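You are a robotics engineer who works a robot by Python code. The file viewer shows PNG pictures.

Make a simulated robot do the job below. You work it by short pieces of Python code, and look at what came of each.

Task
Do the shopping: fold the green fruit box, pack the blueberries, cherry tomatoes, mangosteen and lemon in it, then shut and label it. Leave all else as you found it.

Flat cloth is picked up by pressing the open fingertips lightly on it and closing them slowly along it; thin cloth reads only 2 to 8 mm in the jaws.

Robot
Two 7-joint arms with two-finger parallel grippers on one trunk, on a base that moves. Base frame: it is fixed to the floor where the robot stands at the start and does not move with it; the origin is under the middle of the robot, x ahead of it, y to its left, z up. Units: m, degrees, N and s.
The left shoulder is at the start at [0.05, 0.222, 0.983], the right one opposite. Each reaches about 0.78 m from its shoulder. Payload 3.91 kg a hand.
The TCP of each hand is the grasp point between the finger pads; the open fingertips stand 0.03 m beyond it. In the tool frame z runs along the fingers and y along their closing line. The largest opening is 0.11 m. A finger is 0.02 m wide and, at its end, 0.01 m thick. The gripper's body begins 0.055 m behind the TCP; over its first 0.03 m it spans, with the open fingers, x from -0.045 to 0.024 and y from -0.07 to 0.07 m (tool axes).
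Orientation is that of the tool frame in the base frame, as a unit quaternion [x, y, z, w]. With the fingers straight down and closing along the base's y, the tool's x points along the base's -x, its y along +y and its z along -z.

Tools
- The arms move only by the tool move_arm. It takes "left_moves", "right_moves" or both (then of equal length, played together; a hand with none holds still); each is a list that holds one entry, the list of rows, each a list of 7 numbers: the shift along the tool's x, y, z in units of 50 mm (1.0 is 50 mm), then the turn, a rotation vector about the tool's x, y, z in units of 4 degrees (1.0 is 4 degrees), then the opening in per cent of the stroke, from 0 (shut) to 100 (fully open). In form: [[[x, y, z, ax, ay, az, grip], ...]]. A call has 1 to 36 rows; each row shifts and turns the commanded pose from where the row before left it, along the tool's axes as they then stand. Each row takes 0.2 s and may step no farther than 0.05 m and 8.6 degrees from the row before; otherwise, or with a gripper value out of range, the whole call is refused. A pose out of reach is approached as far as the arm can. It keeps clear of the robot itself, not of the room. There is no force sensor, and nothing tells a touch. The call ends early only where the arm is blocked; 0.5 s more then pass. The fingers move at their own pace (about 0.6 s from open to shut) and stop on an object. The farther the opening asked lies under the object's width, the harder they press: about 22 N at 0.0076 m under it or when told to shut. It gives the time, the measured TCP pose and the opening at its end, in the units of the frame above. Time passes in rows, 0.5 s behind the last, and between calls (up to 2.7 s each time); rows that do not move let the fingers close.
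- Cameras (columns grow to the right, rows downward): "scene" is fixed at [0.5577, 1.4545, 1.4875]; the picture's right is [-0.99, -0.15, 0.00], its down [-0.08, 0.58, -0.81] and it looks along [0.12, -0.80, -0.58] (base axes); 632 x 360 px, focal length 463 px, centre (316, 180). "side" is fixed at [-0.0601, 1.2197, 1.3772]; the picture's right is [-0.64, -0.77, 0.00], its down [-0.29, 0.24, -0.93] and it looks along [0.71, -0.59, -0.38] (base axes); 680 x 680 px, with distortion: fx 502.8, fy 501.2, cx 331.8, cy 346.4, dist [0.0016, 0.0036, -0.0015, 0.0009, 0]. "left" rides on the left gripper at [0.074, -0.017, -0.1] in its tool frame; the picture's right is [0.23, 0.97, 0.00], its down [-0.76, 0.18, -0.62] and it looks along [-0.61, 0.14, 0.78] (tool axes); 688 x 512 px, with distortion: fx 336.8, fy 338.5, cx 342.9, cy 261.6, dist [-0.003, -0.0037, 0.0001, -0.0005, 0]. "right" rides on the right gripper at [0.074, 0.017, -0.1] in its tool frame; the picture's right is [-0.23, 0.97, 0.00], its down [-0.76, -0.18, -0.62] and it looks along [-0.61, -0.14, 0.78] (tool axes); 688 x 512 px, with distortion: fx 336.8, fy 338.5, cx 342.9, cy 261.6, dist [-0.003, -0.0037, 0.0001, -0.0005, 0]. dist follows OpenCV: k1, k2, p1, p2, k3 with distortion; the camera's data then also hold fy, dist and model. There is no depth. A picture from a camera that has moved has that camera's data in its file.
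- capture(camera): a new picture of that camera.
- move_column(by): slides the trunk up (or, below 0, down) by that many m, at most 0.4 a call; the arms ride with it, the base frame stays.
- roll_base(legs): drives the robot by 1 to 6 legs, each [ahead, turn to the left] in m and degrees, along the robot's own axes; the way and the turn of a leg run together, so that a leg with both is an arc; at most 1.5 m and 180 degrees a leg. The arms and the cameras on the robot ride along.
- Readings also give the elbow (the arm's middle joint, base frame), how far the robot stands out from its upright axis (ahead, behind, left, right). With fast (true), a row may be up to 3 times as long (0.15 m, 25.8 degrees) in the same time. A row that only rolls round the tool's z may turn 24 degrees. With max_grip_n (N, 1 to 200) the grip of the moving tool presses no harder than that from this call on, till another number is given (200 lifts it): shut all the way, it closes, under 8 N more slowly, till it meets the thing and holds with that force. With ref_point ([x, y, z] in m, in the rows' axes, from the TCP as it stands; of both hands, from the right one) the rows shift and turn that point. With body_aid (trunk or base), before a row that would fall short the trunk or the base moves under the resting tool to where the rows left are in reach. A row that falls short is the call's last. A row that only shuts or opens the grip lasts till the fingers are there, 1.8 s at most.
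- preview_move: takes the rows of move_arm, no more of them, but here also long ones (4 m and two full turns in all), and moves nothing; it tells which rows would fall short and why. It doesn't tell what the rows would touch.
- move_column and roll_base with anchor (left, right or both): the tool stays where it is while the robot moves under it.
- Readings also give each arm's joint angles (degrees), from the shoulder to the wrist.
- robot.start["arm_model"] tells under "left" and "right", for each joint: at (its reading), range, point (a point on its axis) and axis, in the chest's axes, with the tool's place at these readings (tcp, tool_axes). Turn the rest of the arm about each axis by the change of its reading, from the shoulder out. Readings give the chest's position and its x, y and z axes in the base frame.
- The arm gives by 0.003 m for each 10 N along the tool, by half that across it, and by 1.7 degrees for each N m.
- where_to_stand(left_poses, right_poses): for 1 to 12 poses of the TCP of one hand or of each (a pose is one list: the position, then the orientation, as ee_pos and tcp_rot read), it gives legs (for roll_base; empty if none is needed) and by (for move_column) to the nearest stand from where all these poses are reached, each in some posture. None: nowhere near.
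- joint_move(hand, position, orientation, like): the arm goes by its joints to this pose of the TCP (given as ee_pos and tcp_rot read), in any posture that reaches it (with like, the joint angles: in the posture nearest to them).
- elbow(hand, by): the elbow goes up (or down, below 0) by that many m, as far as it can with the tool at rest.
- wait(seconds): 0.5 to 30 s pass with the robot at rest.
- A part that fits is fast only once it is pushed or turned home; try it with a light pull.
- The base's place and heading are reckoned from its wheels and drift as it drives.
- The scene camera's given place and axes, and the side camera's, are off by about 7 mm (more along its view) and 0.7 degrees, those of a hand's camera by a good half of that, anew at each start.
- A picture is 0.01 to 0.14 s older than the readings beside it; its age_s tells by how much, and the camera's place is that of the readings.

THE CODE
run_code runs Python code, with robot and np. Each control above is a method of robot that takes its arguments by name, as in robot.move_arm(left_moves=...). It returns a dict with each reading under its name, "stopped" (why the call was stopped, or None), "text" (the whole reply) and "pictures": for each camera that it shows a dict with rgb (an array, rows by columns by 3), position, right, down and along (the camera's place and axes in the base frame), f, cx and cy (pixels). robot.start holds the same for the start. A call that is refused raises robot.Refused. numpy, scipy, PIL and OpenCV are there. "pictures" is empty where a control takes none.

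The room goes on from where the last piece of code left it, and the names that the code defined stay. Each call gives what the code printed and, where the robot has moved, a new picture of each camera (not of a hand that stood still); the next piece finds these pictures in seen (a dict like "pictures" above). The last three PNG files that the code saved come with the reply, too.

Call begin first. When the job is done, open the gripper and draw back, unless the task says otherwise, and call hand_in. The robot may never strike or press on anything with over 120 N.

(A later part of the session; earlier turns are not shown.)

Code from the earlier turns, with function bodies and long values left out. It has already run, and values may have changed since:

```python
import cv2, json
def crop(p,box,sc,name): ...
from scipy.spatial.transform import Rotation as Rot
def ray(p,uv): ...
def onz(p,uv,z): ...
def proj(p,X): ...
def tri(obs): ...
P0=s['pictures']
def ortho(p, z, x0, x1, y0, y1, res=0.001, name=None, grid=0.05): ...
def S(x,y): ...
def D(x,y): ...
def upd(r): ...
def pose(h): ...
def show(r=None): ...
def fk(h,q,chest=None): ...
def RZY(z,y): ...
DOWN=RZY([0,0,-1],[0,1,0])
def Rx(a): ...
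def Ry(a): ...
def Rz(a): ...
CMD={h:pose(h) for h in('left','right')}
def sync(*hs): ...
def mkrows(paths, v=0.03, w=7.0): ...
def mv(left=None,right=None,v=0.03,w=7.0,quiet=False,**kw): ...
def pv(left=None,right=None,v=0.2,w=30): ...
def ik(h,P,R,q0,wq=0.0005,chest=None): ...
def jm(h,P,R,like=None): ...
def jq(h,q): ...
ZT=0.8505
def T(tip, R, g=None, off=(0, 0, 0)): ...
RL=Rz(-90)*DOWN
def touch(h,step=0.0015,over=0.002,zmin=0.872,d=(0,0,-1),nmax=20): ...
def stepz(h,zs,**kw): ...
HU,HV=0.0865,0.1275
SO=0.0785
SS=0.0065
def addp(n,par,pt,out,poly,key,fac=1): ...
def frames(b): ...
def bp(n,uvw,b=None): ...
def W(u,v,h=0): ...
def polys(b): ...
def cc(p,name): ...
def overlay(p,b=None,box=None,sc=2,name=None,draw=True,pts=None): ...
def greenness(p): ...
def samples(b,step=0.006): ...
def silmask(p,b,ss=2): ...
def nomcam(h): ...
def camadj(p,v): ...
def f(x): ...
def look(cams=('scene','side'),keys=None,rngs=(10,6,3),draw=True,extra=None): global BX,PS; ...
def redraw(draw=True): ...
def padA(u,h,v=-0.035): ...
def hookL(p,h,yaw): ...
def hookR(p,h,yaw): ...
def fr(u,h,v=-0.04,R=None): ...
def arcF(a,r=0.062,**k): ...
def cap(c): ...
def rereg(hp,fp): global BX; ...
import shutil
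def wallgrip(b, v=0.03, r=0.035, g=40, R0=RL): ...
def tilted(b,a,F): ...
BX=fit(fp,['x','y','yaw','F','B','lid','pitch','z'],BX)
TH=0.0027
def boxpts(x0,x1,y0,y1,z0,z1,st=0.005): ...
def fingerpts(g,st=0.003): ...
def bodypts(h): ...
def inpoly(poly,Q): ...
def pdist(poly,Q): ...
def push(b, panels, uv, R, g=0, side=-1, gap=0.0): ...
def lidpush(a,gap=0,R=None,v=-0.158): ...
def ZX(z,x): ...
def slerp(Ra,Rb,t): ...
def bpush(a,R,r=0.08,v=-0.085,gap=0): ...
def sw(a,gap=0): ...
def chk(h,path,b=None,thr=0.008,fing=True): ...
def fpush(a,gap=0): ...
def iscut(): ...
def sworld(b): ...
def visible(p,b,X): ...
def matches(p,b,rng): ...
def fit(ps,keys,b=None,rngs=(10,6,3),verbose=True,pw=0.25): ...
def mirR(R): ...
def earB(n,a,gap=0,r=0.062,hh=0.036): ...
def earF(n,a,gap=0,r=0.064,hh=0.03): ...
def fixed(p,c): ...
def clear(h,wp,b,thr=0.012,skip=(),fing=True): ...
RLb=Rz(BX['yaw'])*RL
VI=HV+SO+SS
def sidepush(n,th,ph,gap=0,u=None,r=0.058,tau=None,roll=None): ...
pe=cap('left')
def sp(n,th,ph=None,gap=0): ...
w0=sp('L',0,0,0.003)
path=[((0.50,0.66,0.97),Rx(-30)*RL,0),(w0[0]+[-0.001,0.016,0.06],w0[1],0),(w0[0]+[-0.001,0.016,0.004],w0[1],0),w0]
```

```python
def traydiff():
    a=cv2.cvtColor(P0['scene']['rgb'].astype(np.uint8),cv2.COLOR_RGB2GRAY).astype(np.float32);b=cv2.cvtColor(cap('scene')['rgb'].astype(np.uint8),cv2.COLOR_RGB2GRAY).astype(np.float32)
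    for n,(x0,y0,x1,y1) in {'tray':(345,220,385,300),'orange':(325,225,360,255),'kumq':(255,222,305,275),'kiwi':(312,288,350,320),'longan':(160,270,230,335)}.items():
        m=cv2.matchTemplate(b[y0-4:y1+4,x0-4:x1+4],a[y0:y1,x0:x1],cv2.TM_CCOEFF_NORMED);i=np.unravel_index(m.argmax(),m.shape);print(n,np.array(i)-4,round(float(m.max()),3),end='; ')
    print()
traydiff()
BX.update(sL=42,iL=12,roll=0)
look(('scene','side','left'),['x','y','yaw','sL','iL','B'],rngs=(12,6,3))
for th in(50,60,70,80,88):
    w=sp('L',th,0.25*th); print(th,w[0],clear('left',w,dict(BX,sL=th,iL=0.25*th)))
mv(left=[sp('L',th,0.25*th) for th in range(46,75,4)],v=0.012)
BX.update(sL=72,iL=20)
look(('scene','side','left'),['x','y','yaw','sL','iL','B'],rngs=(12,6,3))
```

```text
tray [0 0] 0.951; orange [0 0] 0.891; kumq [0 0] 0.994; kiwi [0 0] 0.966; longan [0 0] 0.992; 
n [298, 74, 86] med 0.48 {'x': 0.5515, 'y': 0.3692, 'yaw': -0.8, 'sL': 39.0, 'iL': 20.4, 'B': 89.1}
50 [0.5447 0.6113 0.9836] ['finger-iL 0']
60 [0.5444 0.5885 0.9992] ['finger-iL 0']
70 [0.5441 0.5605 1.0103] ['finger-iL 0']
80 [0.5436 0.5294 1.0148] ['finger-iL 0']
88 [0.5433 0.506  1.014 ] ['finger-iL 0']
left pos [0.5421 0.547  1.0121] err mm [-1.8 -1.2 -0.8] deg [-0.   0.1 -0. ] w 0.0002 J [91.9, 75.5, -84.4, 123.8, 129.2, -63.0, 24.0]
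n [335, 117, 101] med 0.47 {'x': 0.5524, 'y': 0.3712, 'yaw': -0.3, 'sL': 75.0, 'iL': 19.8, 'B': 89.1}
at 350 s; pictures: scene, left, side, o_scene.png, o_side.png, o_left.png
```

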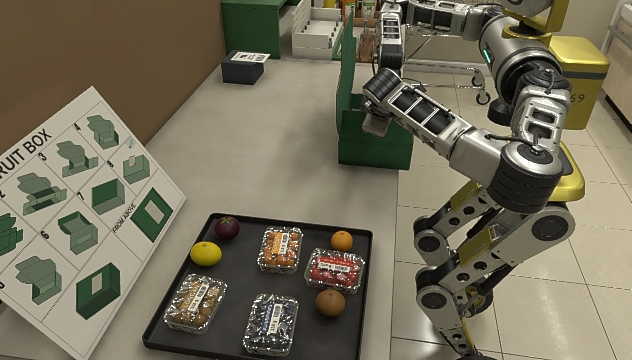

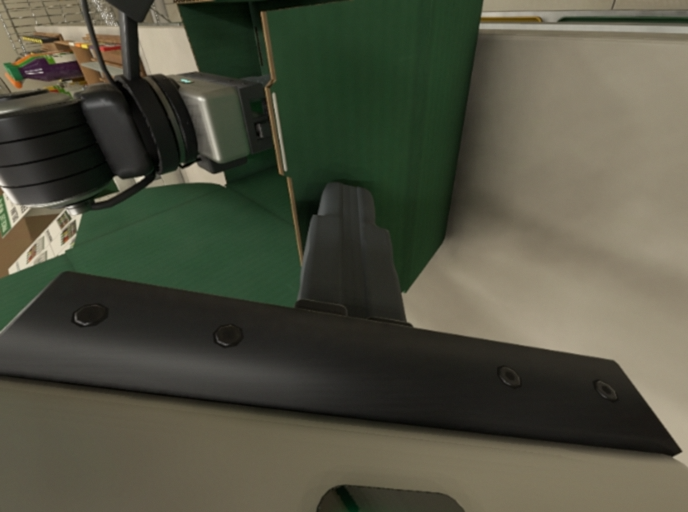

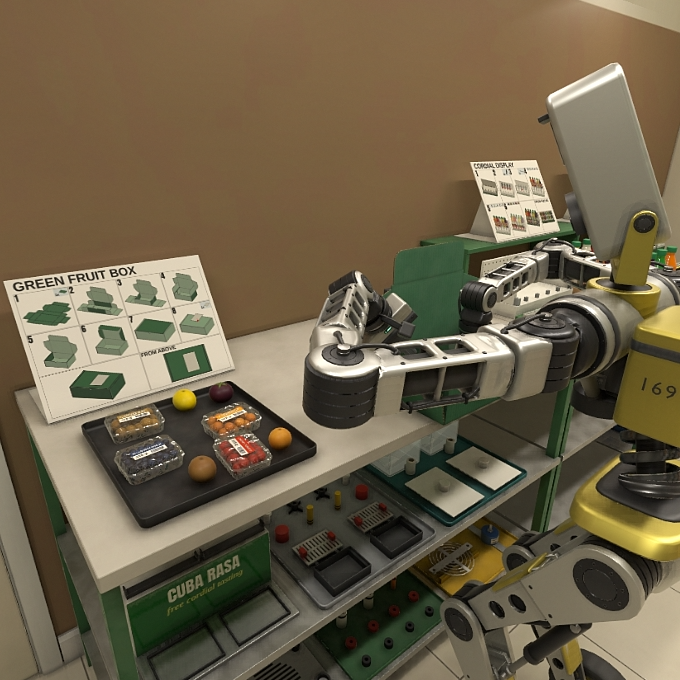

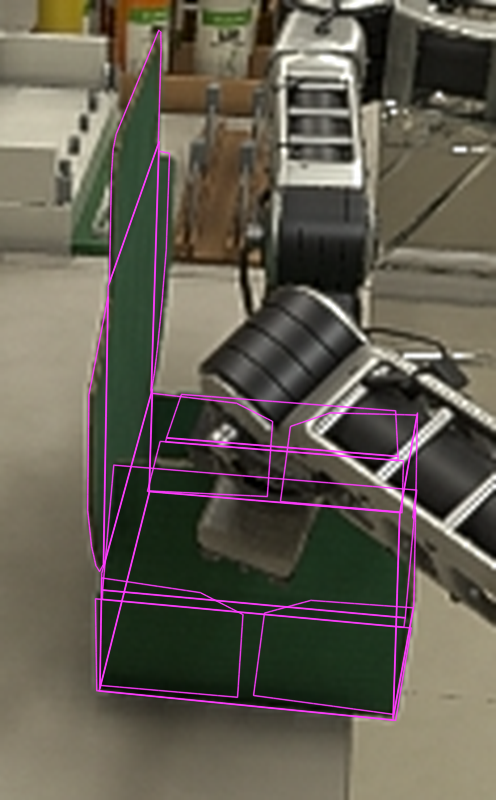

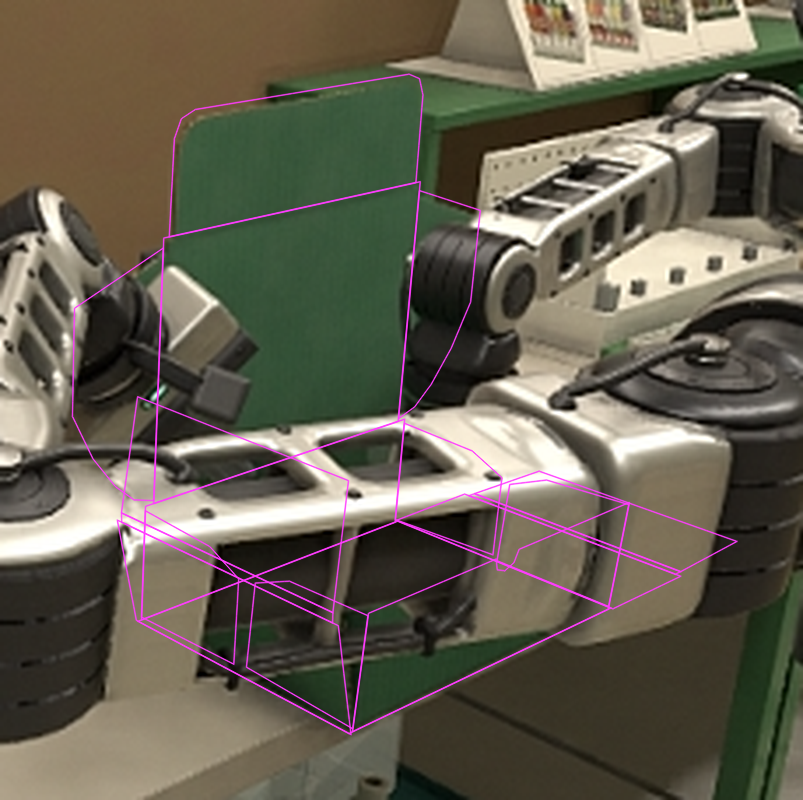

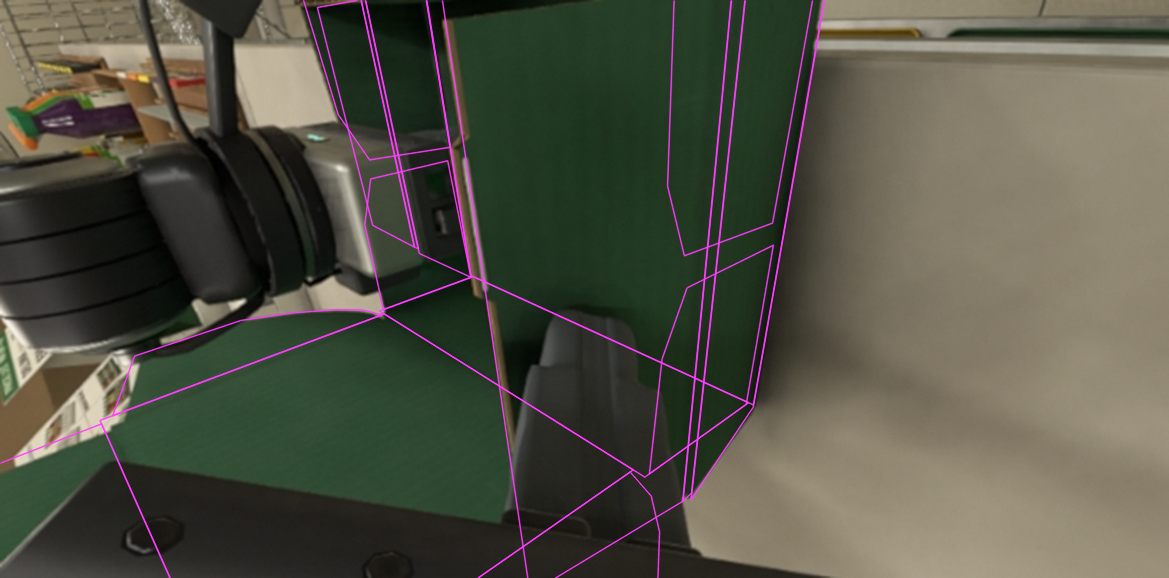

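```python
seq=[(78,21,47),(82,23,46),(86,26,44),(89,30,42),(90,36,40),(90,43,37),(90,50,35),(90,56,33)]
for th,ph,tau in seq[-1:]: print(clear('left',sidepush('L',th,ph,tau=tau),dict(BX,sL=th,iL=ph)))
mv(left=[sidepush('L',th,ph,tau=tau) for th,ph,tau in seq],v=0.008,w=5)
BX.update(sL=88,iL=58)
look(('scene','side','left'),['x','y','yaw','sL','iL','B'],rngs=(10,6,3))
```

```text
['finger-iL 0']
left pos [0.5411 0.4647 0.9962] err mm [-1.9 -0.6  0.2] deg [ 0.  -0.2 -0.1] w 0.0002 J [100.0, 54.8, -90.7, 126.7, 111.1, -61.7, 67.3]
n [339, 182, 111] med 0.5 {'x': 0.5523, 'y': 0.3726, 'yaw': -0.4, 'sL': 88.9, 'iL': 48.7, 'B': 89.2}
at 353 s; pictures: scene, left, side, o_scene.png, o_side.png, o_left.png
```

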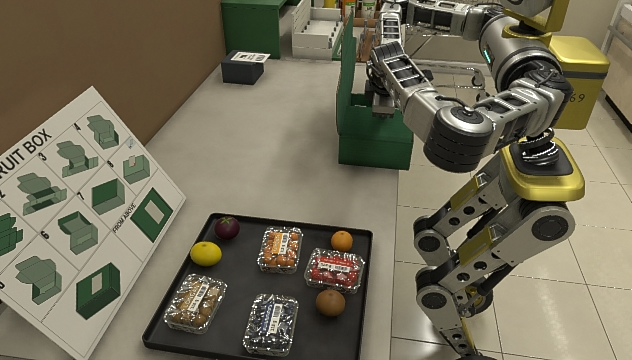

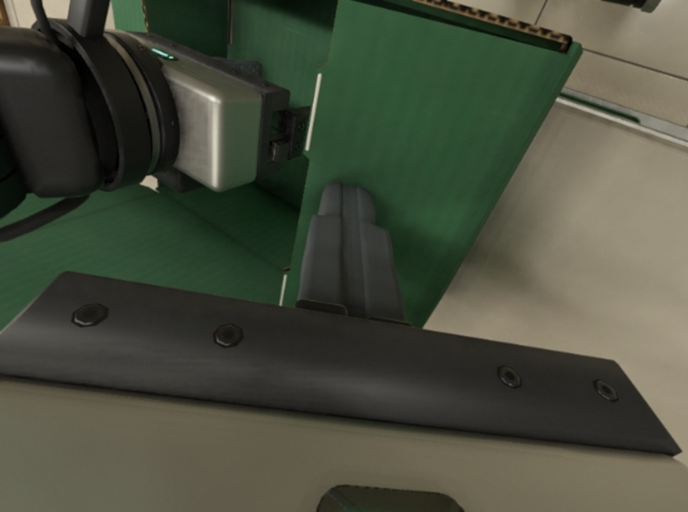

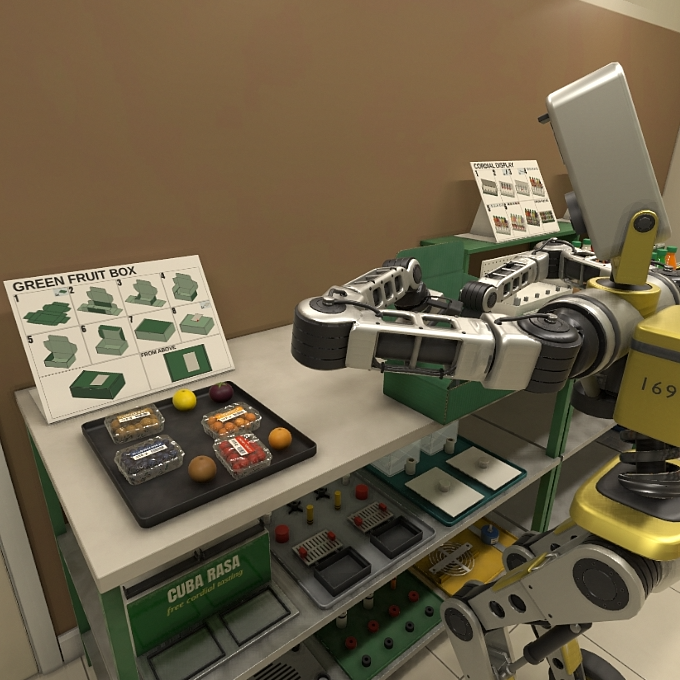

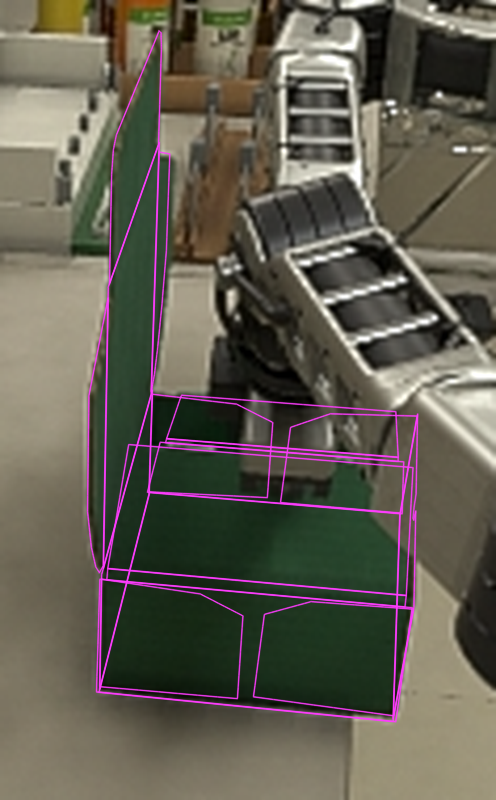

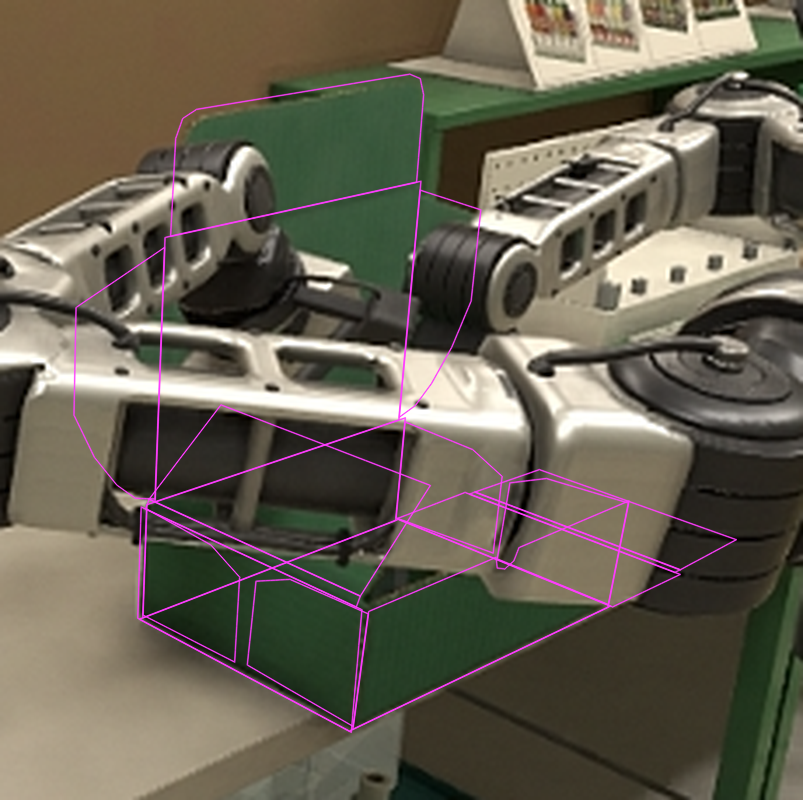

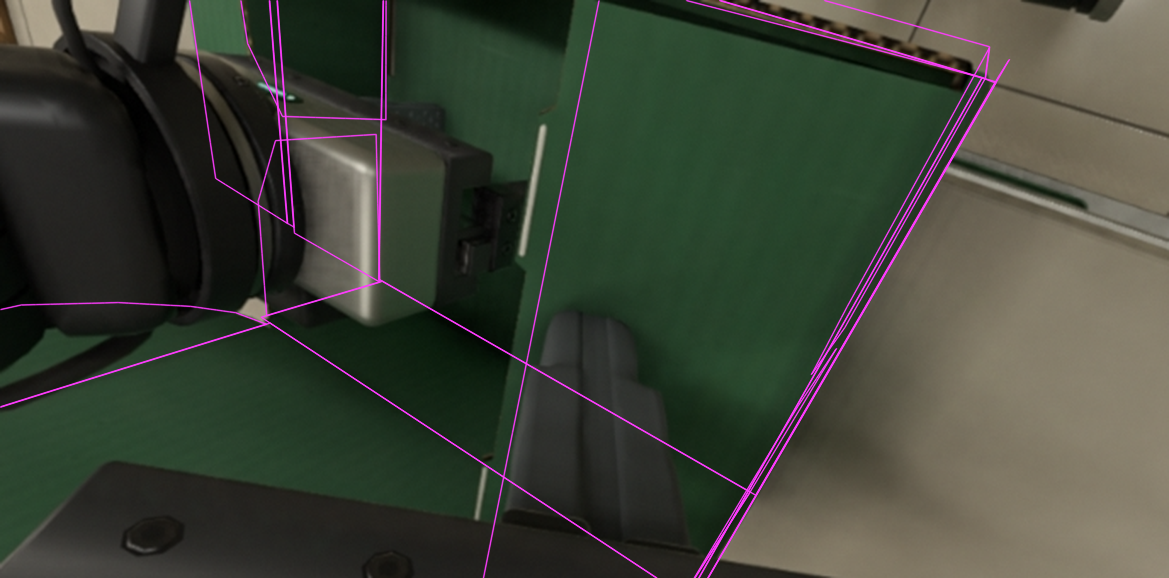

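```python
BX.update(sL=90,iL=56,y=0.3715)
def hold2(n,PA,PB):
    c=PB-PA;w=np.linalg.norm(c);c=c/w;ex=Rz(BX['yaw']).apply([-1,0,0]);ey=c*(-1 if n=='L' else 1)
    R=Rot.from_matrix(np.stack([ex,ey,np.cross(ex,ey)],1));return T((PA+PB)/2,R,min(100,w/0.11*100))
def PAB(n,ph,hA,rB,gapA=0.0,u=-0.008,th=90):
    sg=1 if n=='L' else -1;b=dict(BX,**{'s'+n:th,'i'+n:ph})
    return bp('s'+n,(u,sg*(HV+hA),-TH/2-gapA),b),bp('i'+n,(u,sg*(VI+rB),-TH/2),b)
def straddle(n,ph,hA=None,rB=0.058,gapA=0.0):
    if hA is None: hA=np.interp(ph,[56,90,120,150,175],[0.062,0.055,0.04,0.026,0.02])
    return hold2(n,*PAB(n,ph,hA,rB,gapA))
def opening(n):
    P,R=CMD[{'L':'left','R':'right'}[n]];PB=P+R.apply([0,0,0.03]);c=R.apply([0,-1 if n=='L' else 1,0])
    return [hold2(n,PB-c*0.11*g/100,PB) for g in range(8,81,8)]
op=opening('L')
for w in op[::3]: print(w[0],w[2],clear('left',w,BX))
for ph,ga in((58,0.012),(60,0.002),(75,0),(90,0),(120,0),(150,0),(170,0),(180,0)):
    w=straddle('L',ph,gapA=ga); print(ph,w[0],np.round(w[1].apply([0,0,1]),2),round(w[2],1),clear('left',w,dict(BX,iL=ph),thr=0.008))
pv(left=op+[straddle('L',ph) for ph in range(60,181,10)]);
```

```text
[0.543  0.469  0.9936] 8.000000000000005 ['finger-iL 0']
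[0.5431 0.4801 0.9864] 31.99999999999996 ['finger-iL 0']
[0.5432 0.4911 0.9792] 56.00000000000003 ['finger-sL 6', 'finger-iL 0']
[0.5432 0.5022 0.972 ] 80.00000000000004 ['finger-iL 0']
58 [0.5452 0.4992 0.964 ] [-0.   -0.64 -0.77] 77.1 ['finger-iL 0']
60 [0.5451 0.4949 0.9617] [-0.   -0.69 -0.73] 70.3 ['finger-eFL 4', 'finger-eBL 5', 'finger-sL 1', 'finger-iL 0']
75 [0.5451 0.4869 0.956 ] [-0.   -0.57 -0.82] 67.3 ['finger-eFL 2', 'finger-eBL 4', 'finger-sL 0', 'finger-iL 0']
90 [0.545  0.481  0.9492] [-0.   -0.42 -0.91] 64.0 ['finger-eFL 1', 'finger-eBL 4', 'finger-sL 0', 'finger-iL 0']
120 [0.545  0.4785 0.9283] [-0.   -0.23 -0.97] 54.1 ['finger-eFL 1', 'finger-eBL 4', 'finger-sL 0', 'finger-iL 0']
150 [0.5451 0.4851 0.9103] [-0.   -0.12 -0.99] 34.6 ['finger-eFL 1', 'finger-eBL 3', 'finger-sL 0', 'finger-iL 0']
170 [0.5451 0.4923 0.9039] [-0.   -0.05 -1.  ] 17.5 ['finger-eFL 1', 'finger-eBL 3', 'finger-sL 0', 'finger-iL 0']
180 [0.5452 0.4974 0.9024] [-0.   -0.05 -1.  ] 8.4 ['finger-eFL 1', 'finger-eBL 3', 'finger-sL 0', 'finger-iL 0']
every row is in reach
at 353 s; pictures: scene, side
```

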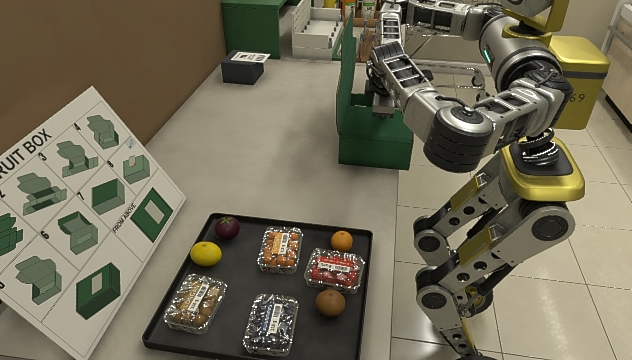

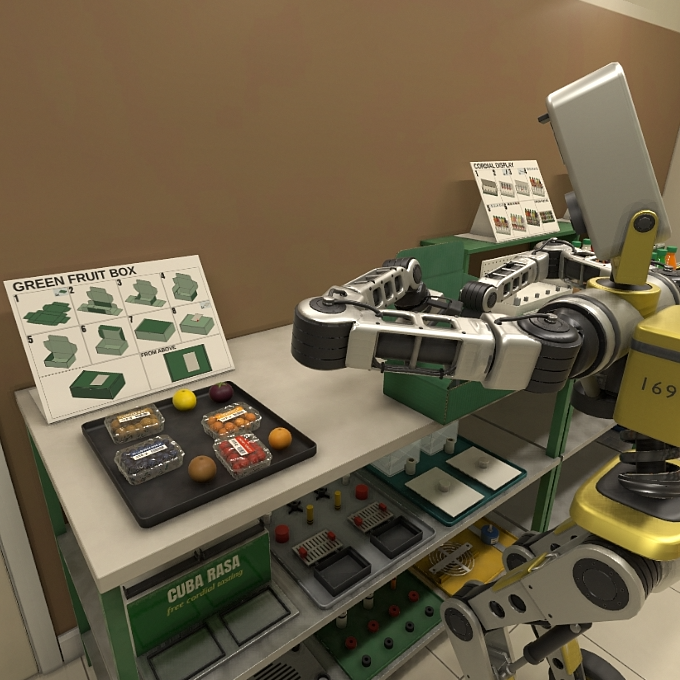

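```python
def opening(n,tau=26):
    P,R=CMD[{'L':'left','R':'right'}[n]];PB=P+R.apply([0,0,0.03])+[0,0,0.001];sg=1 if n=='L' else -1
    c=Rz(BX['yaw']).apply([0,-sg*np.cos(np.radians(tau)),np.sin(np.radians(tau))])
    return [hold2(n,PB-c*0.11*g/100,PB) for g in [0.01]+list(range(8,81,8))]
def dbl(p,k=2): return [w for w in p for _ in range(k)]
op=opening('L')
mv(left=dbl(op),w=5)
mv(left=dbl([straddle('L',58,gapA=0.012),straddle('L',62,gapA=0.005),straddle('L',67,gapA=0.001)]),v=0.008,w=4,max_grip_n=15)
BX.update(iL=67)
look(('scene','left'),None); shutil.copy('o_left.png','s1.png')
mv(left=dbl([straddle('L',ph,gapA=0.001) for ph in(74,81,88,95)]),v=0.008,w=4)
BX.update(iL=95)
look(('scene','left'),None)
```

```text
left pos [0.5405 0.4997 0.9775] err mm [-2.7 -2.  -2. ] deg [-0.5 -0.1 -0.1] w 0.0879 J [99.9, 58.5, -92.1, 127.3, 108.8, -67.6, 64.8]
left pos [0.543  0.4905 0.9591] err mm [-2.1 -0.5 -0.1] deg [-0.2 -0.3 -0. ] w 0.076 J [90.9, 63.4, -91.3, 127.2, 111.2, -55.3, 55.1]
left pos [0.5434 0.4805 0.9447] err mm [-1.6  0.2 -1.1] deg [-0.1  0.  -0.1] w 0.0706 J [100.0, 51.4, -97.4, 126.4, 102.6, -65.4, 70.6]
at 363 s; pictures: scene, left, side, s1.png, o_scene.png, o_left.png
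```

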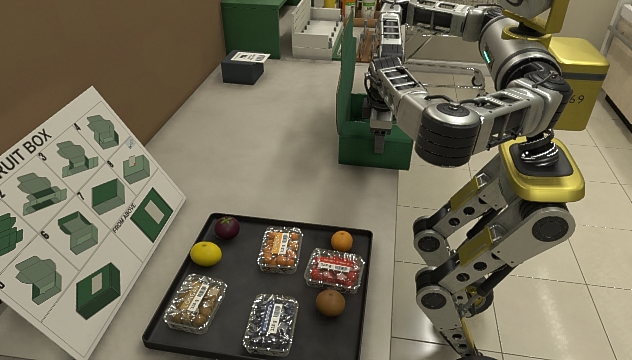

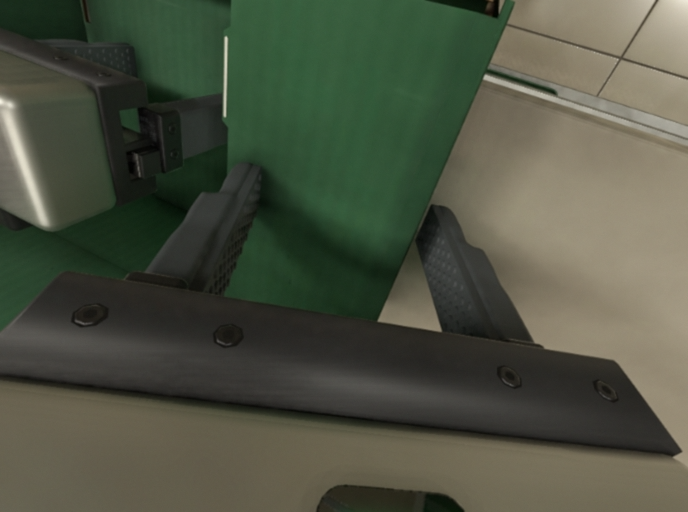

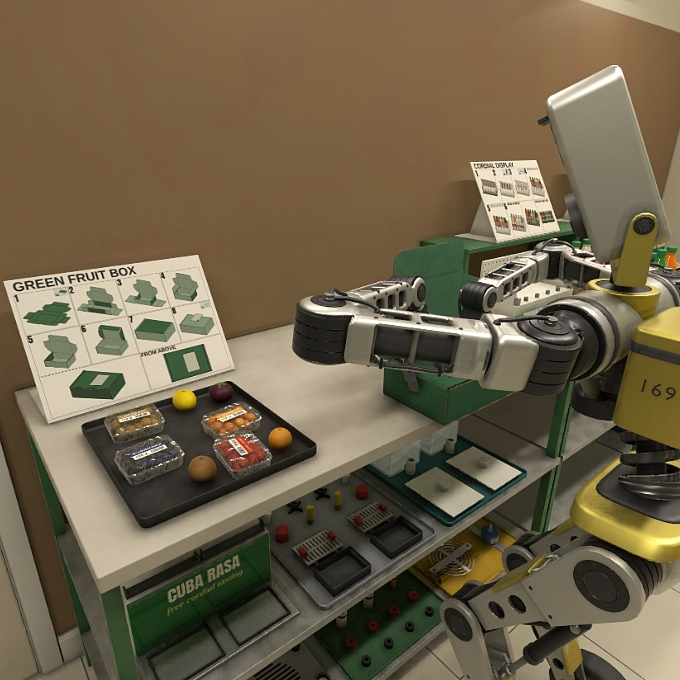

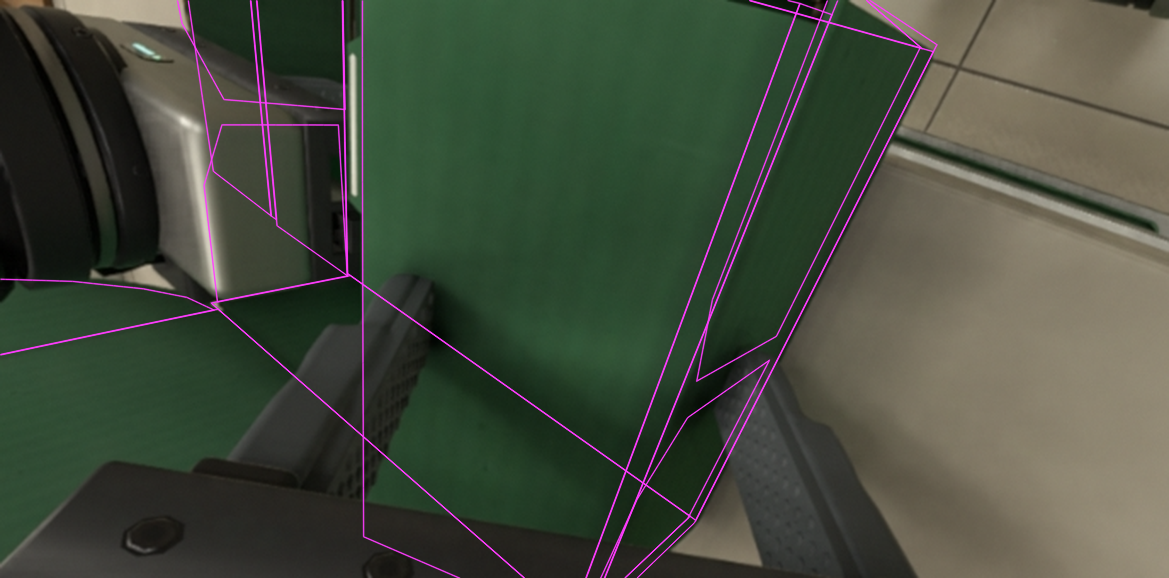

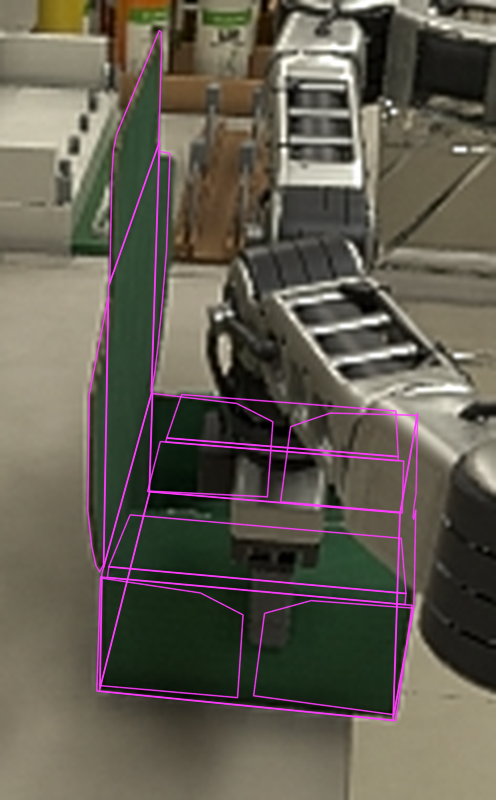

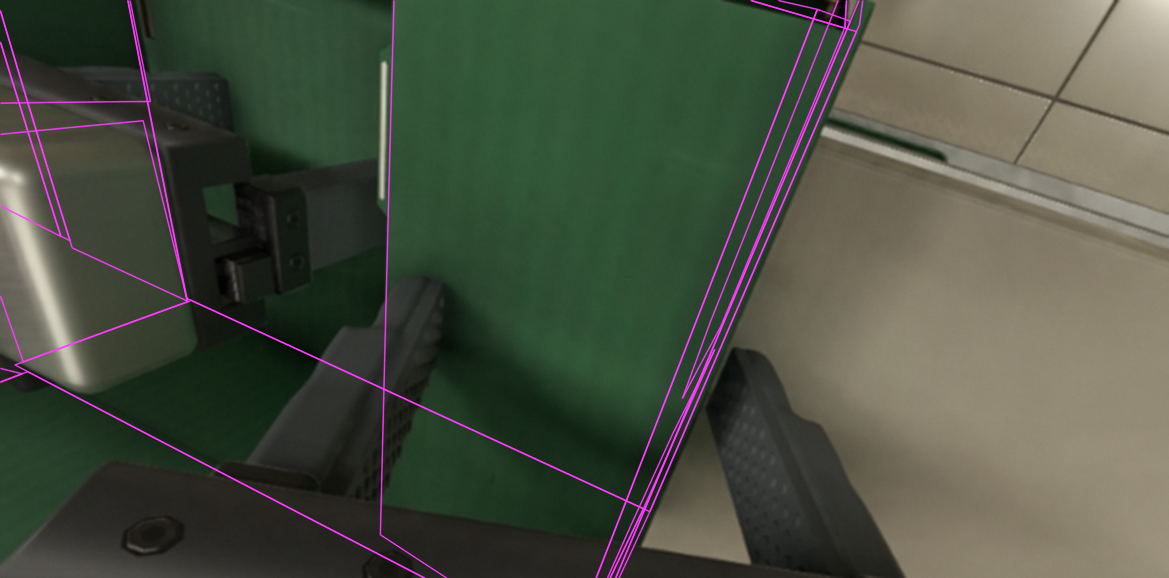

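```python
mv(left=dbl([straddle('L',ph,gapA=0.001) for ph in(103,111,118,125,131,137,143,149,155)]),v=0.008,w=4)
BX.update(iL=155)
look(('scene','left','right'),None)
```

```text
left pos [0.5421 0.4867 0.9072] err mm [-3.  -0.2 -1.2] deg [ 0.1 -0.2  0. ] w 0.0355 J [101.2, 40.3, -103.6, 124.3, 94.2, -75.0, 80.7]
at 367 s; pictures: scene, left, side, o_scene.png, o_left.png, o_right.png
```

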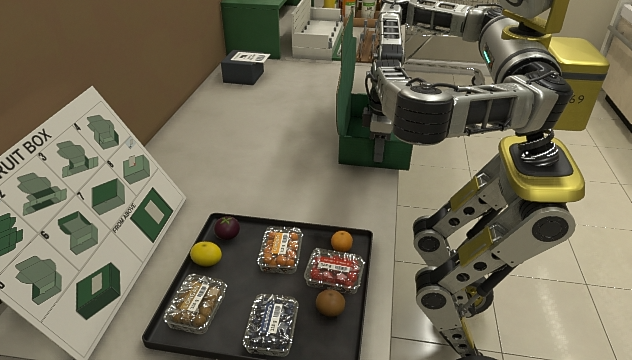

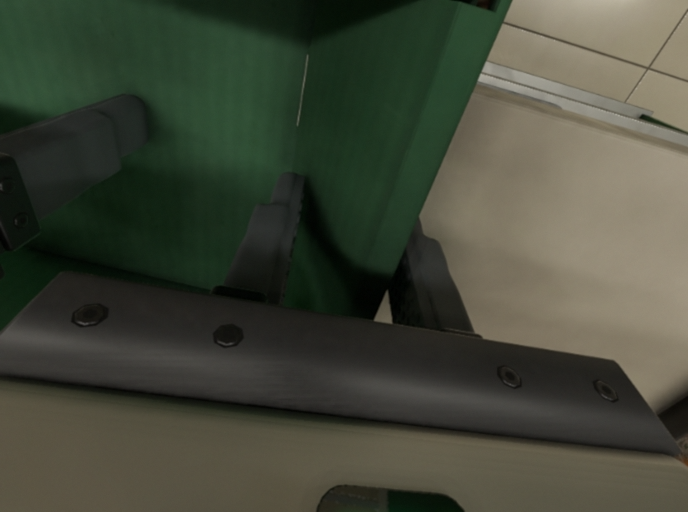

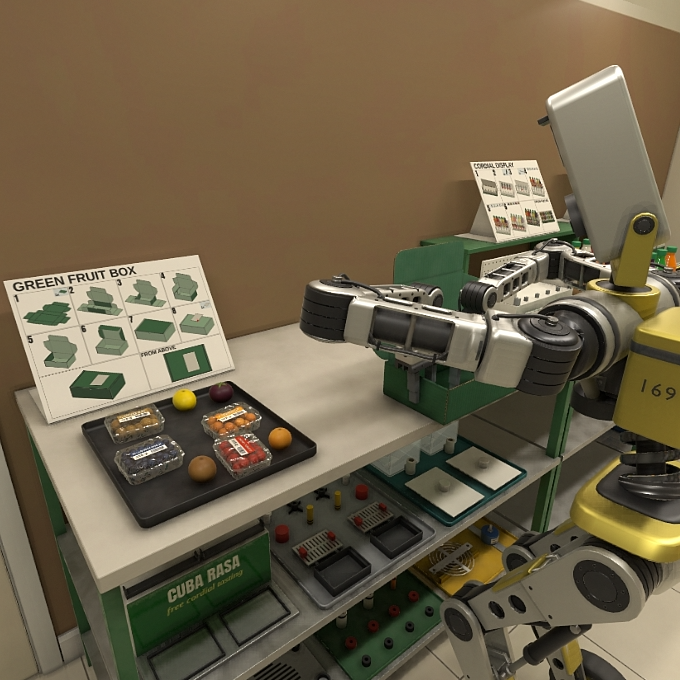

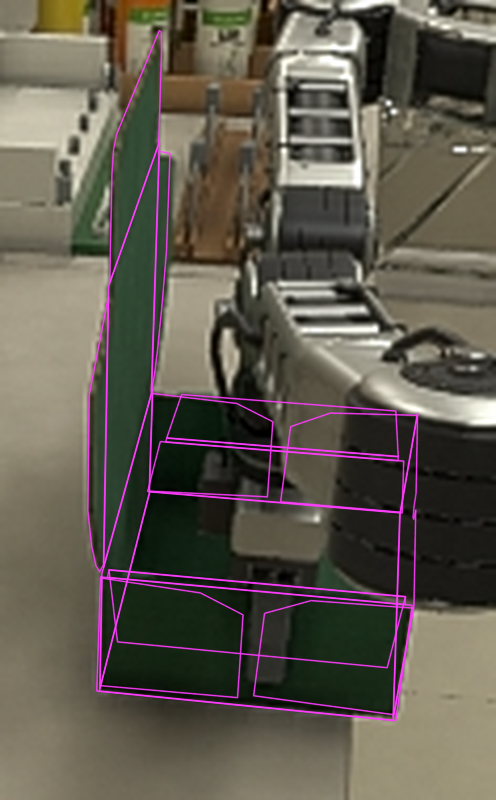

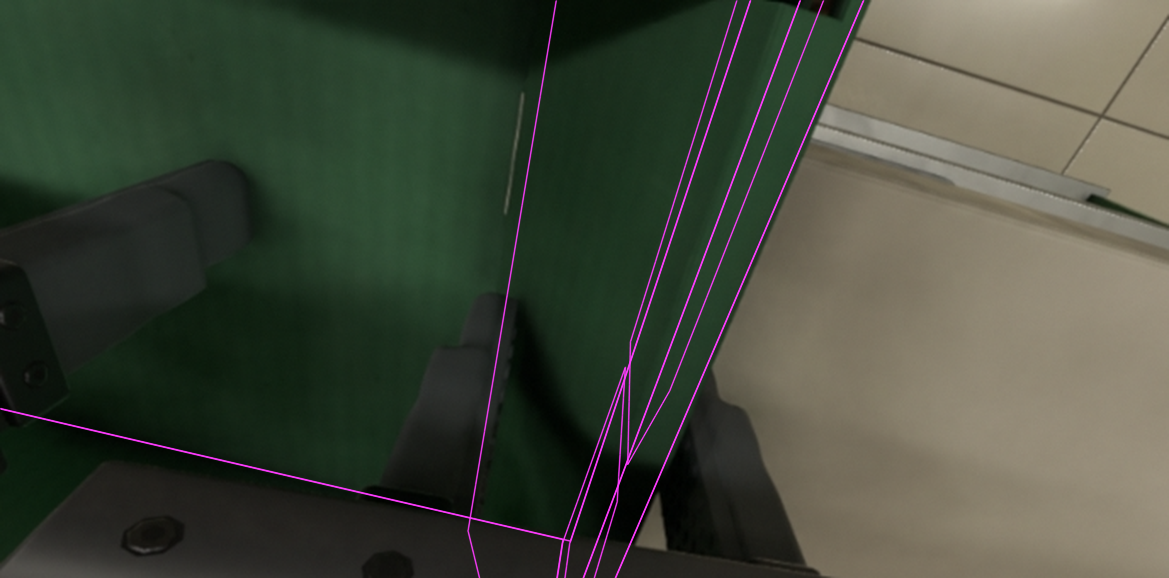

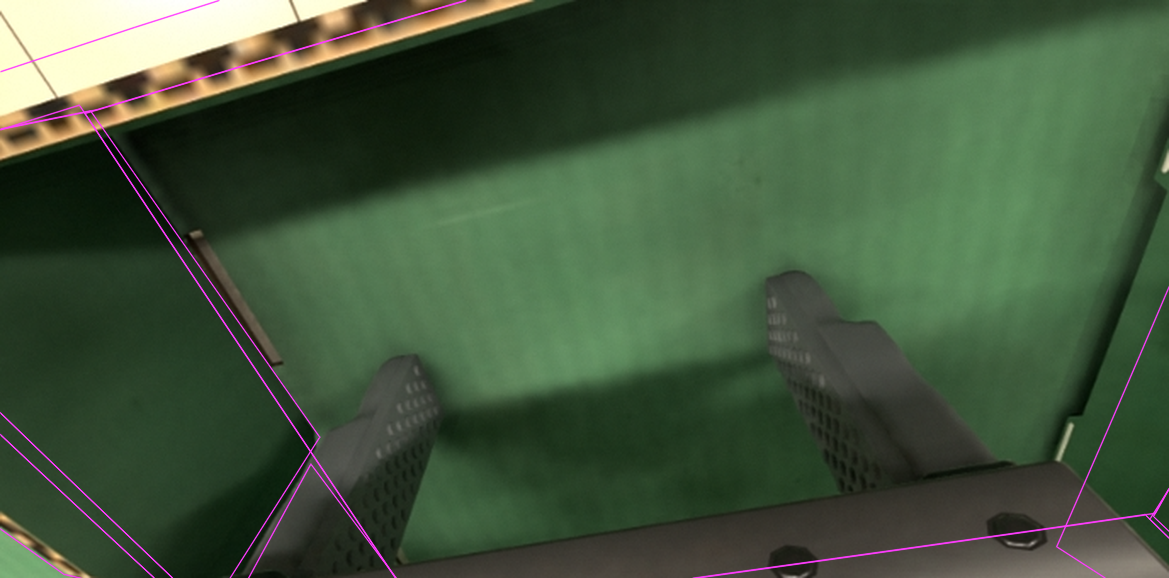

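```python
def squeeze(n,w,h=0.019,u=-0.008):
    sg=1 if n=='L' else -1; vA=HV+TH/2+0.0005
    return hold2(n,W(u,sg*vA,h),W(u,sg*(vA-w),h))
for w in(0.029,0.023,0.017,0.012):
    mv(left=dbl([squeeze('L',w)],3),v=0.008,w=4)
BX.update(iL=178)
look(('left',),None); shutil.copy('o_left.png','s1.png')
r=mv(left=[(squeeze('L',0.0097)[0],None,0)]*4,max_grip_n=20)
BX.update(iL=180)
look(('left','right'),None,draw=False)
```

```text
left pos [0.5441 0.4859 0.9004] err mm [-1.  -0.5 -0.8] deg [ 0.1 -0.1 -0.2] w 0.0292 J [101.7, 36.4, -105.0, 122.9, 93.6, -78.4, 82.9]
left pos [0.5431 0.4874 0.9008] err mm [-2.  -2.  -0.4] deg [-0.5 -0.2 -0.2] w 0.0274 J [102.4, 36.9, -105.9, 123.2, 93.8, -77.2, 82.5]
left pos [0.5425 0.4887 0.901 ] err mm [-2.6 -3.7 -0.2] deg [-0.8 -0.1 -0.1] w 0.0267 J [102.4, 37.5, -105.9, 123.4, 93.7, -76.9, 82.2]
left pos [0.5426 0.4894 0.9009] err mm [-2.5 -5.5 -0.3] deg [-1.1 -0.5 -0.2] w 0.0265 J [102.3, 37.9, -105.9, 123.7, 93.5, -76.7, 82.0]
left pos [0.5424 0.4912 0.9008] err mm [-2.7 -4.8 -0.4] deg [-1.4 -0.5 -0.1] w 0.0237 J [102.3, 38.5, -105.8, 124.0, 93.5, -76.4, 81.7]
at 371 s; pictures: scene, left, side, s1.png, o_left.png, o_right.png
```

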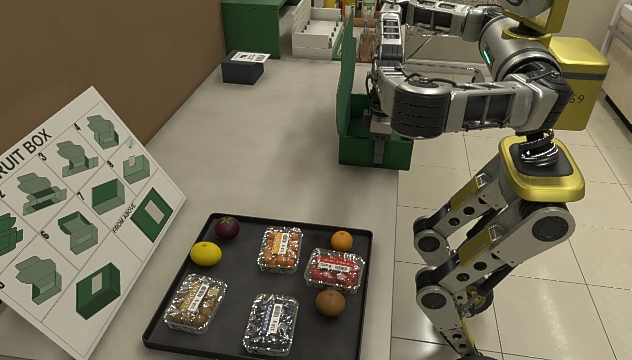

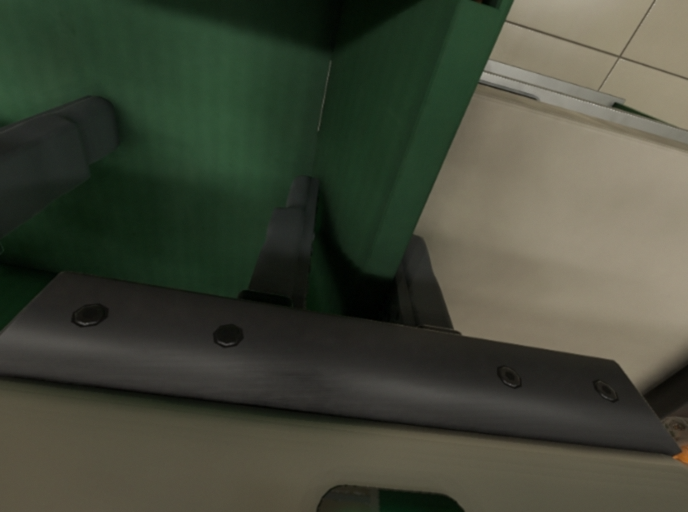

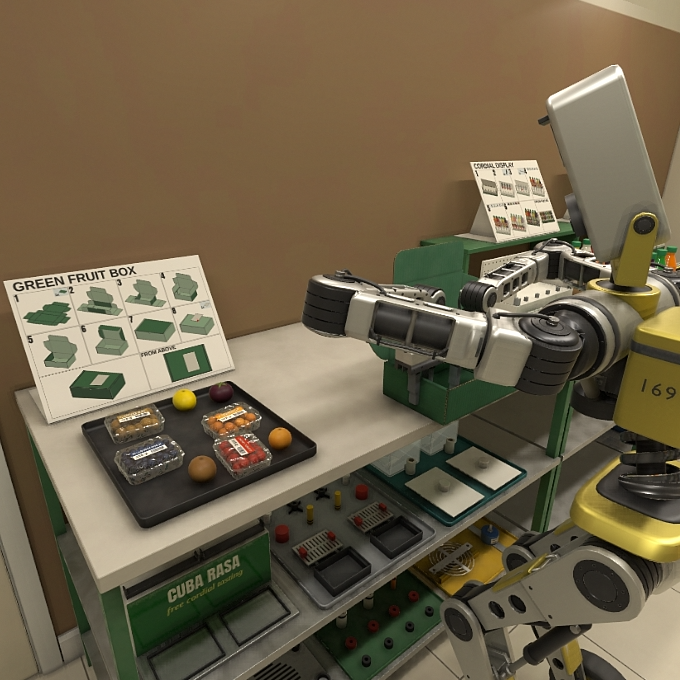

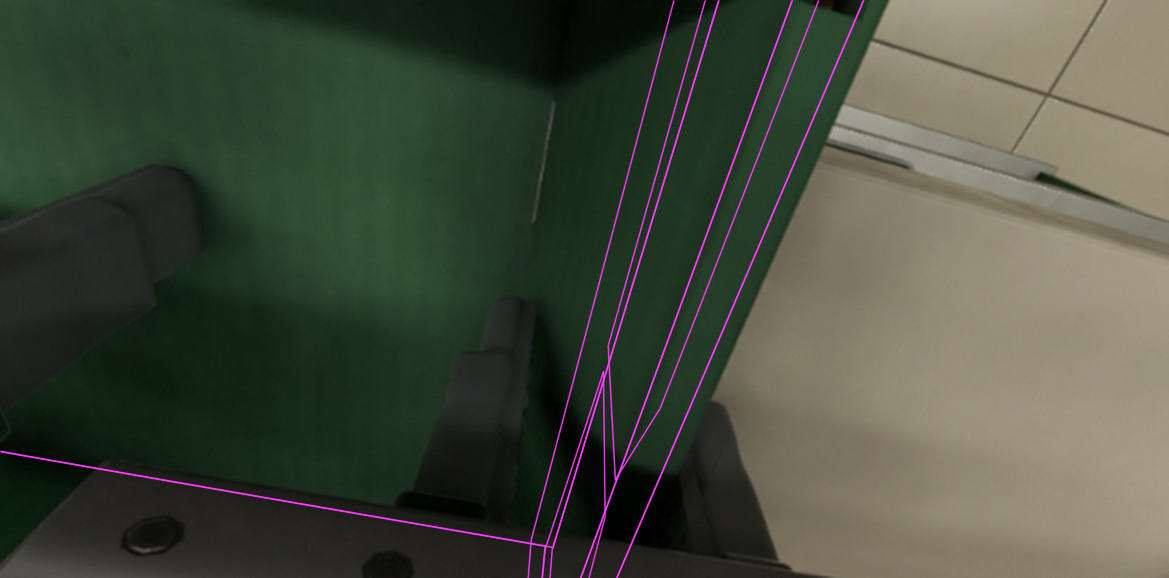

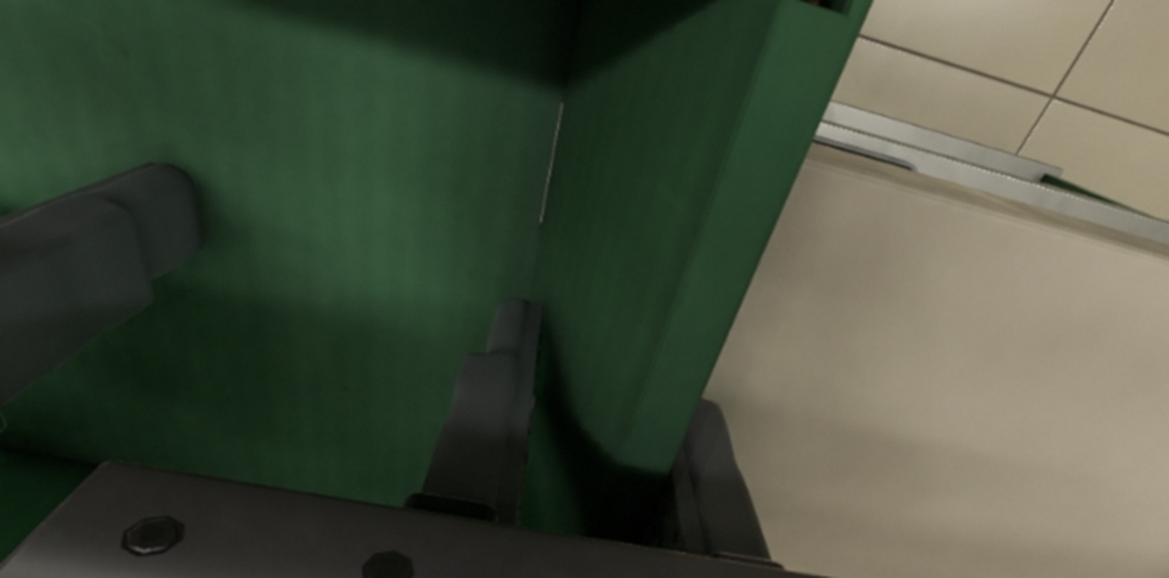

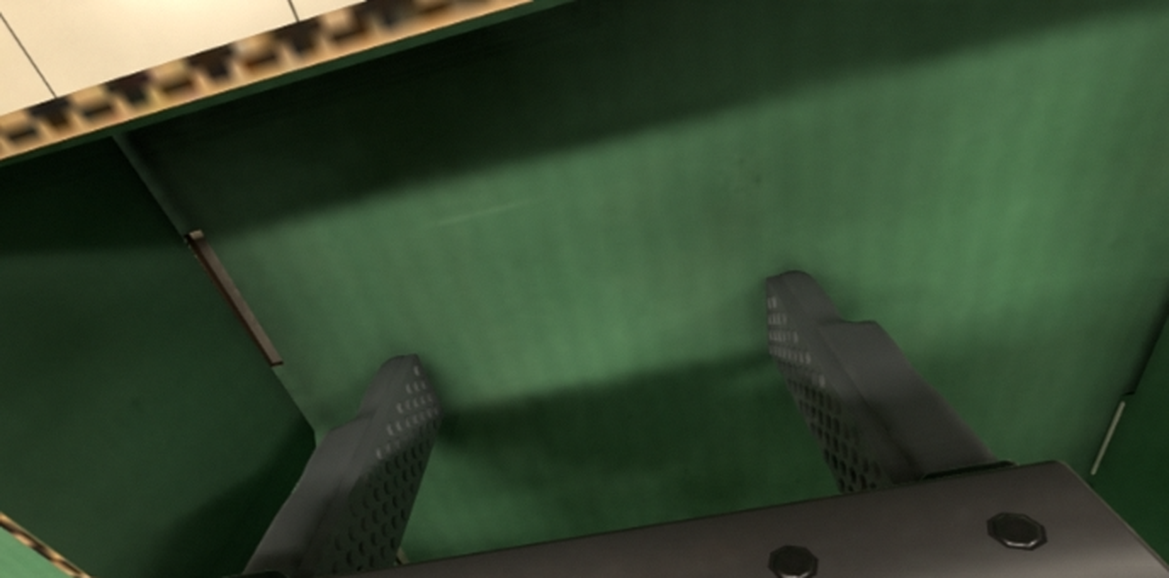

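```python
stepz('right',[0.8745])
mv(left=dbl([squeeze('L',0.034,h=0.019),squeeze('L',0.036,h=0.006)],3),v=0.008,max_grip_n=200)
mv(left=dbl([squeeze('L',0.030,h=0.006)],3))
r=mv(left=[(squeeze('L',0.018,h=0.006)[0],None,0)]*5)
r=upd(robot.wait(seconds=1.5)); print(r['left_gripper_width'],pose('left')[0])
look(('left','right'),None,draw=False)
```

```text
0.8745 [0.5382 0.333  0.8821] [1.9 2.2 7.6] 0.0879
left pos [0.5436 0.483  0.8871] err mm [-1.5  0.1 -1.1] deg [0.2 0.2 0.1] w 0.0369 J [100.5, 35.1, -106.7, 122.1, 92.0, -76.9, 83.8]
left pos [0.5429 0.4873 0.8877] err mm [-2.2  1.4 -0.5] deg [-0.1  0.   0.1] w 0.0308 J [100.5, 36.1, -106.7, 122.7, 91.6, -76.6, 83.3]
left pos [0.5429 0.4892 0.8873] err mm [-2.2 -2.7 -0.9] deg [-1.  -0.1  0. ] w 0.0237 J [100.4, 37.7, -106.6, 123.3, 91.4, -76.0, 82.4]
0.0222 [0.5433 0.4912 0.888 ]
at 377 s; pictures: scene, left, side, o_left.png, o_right.png
```

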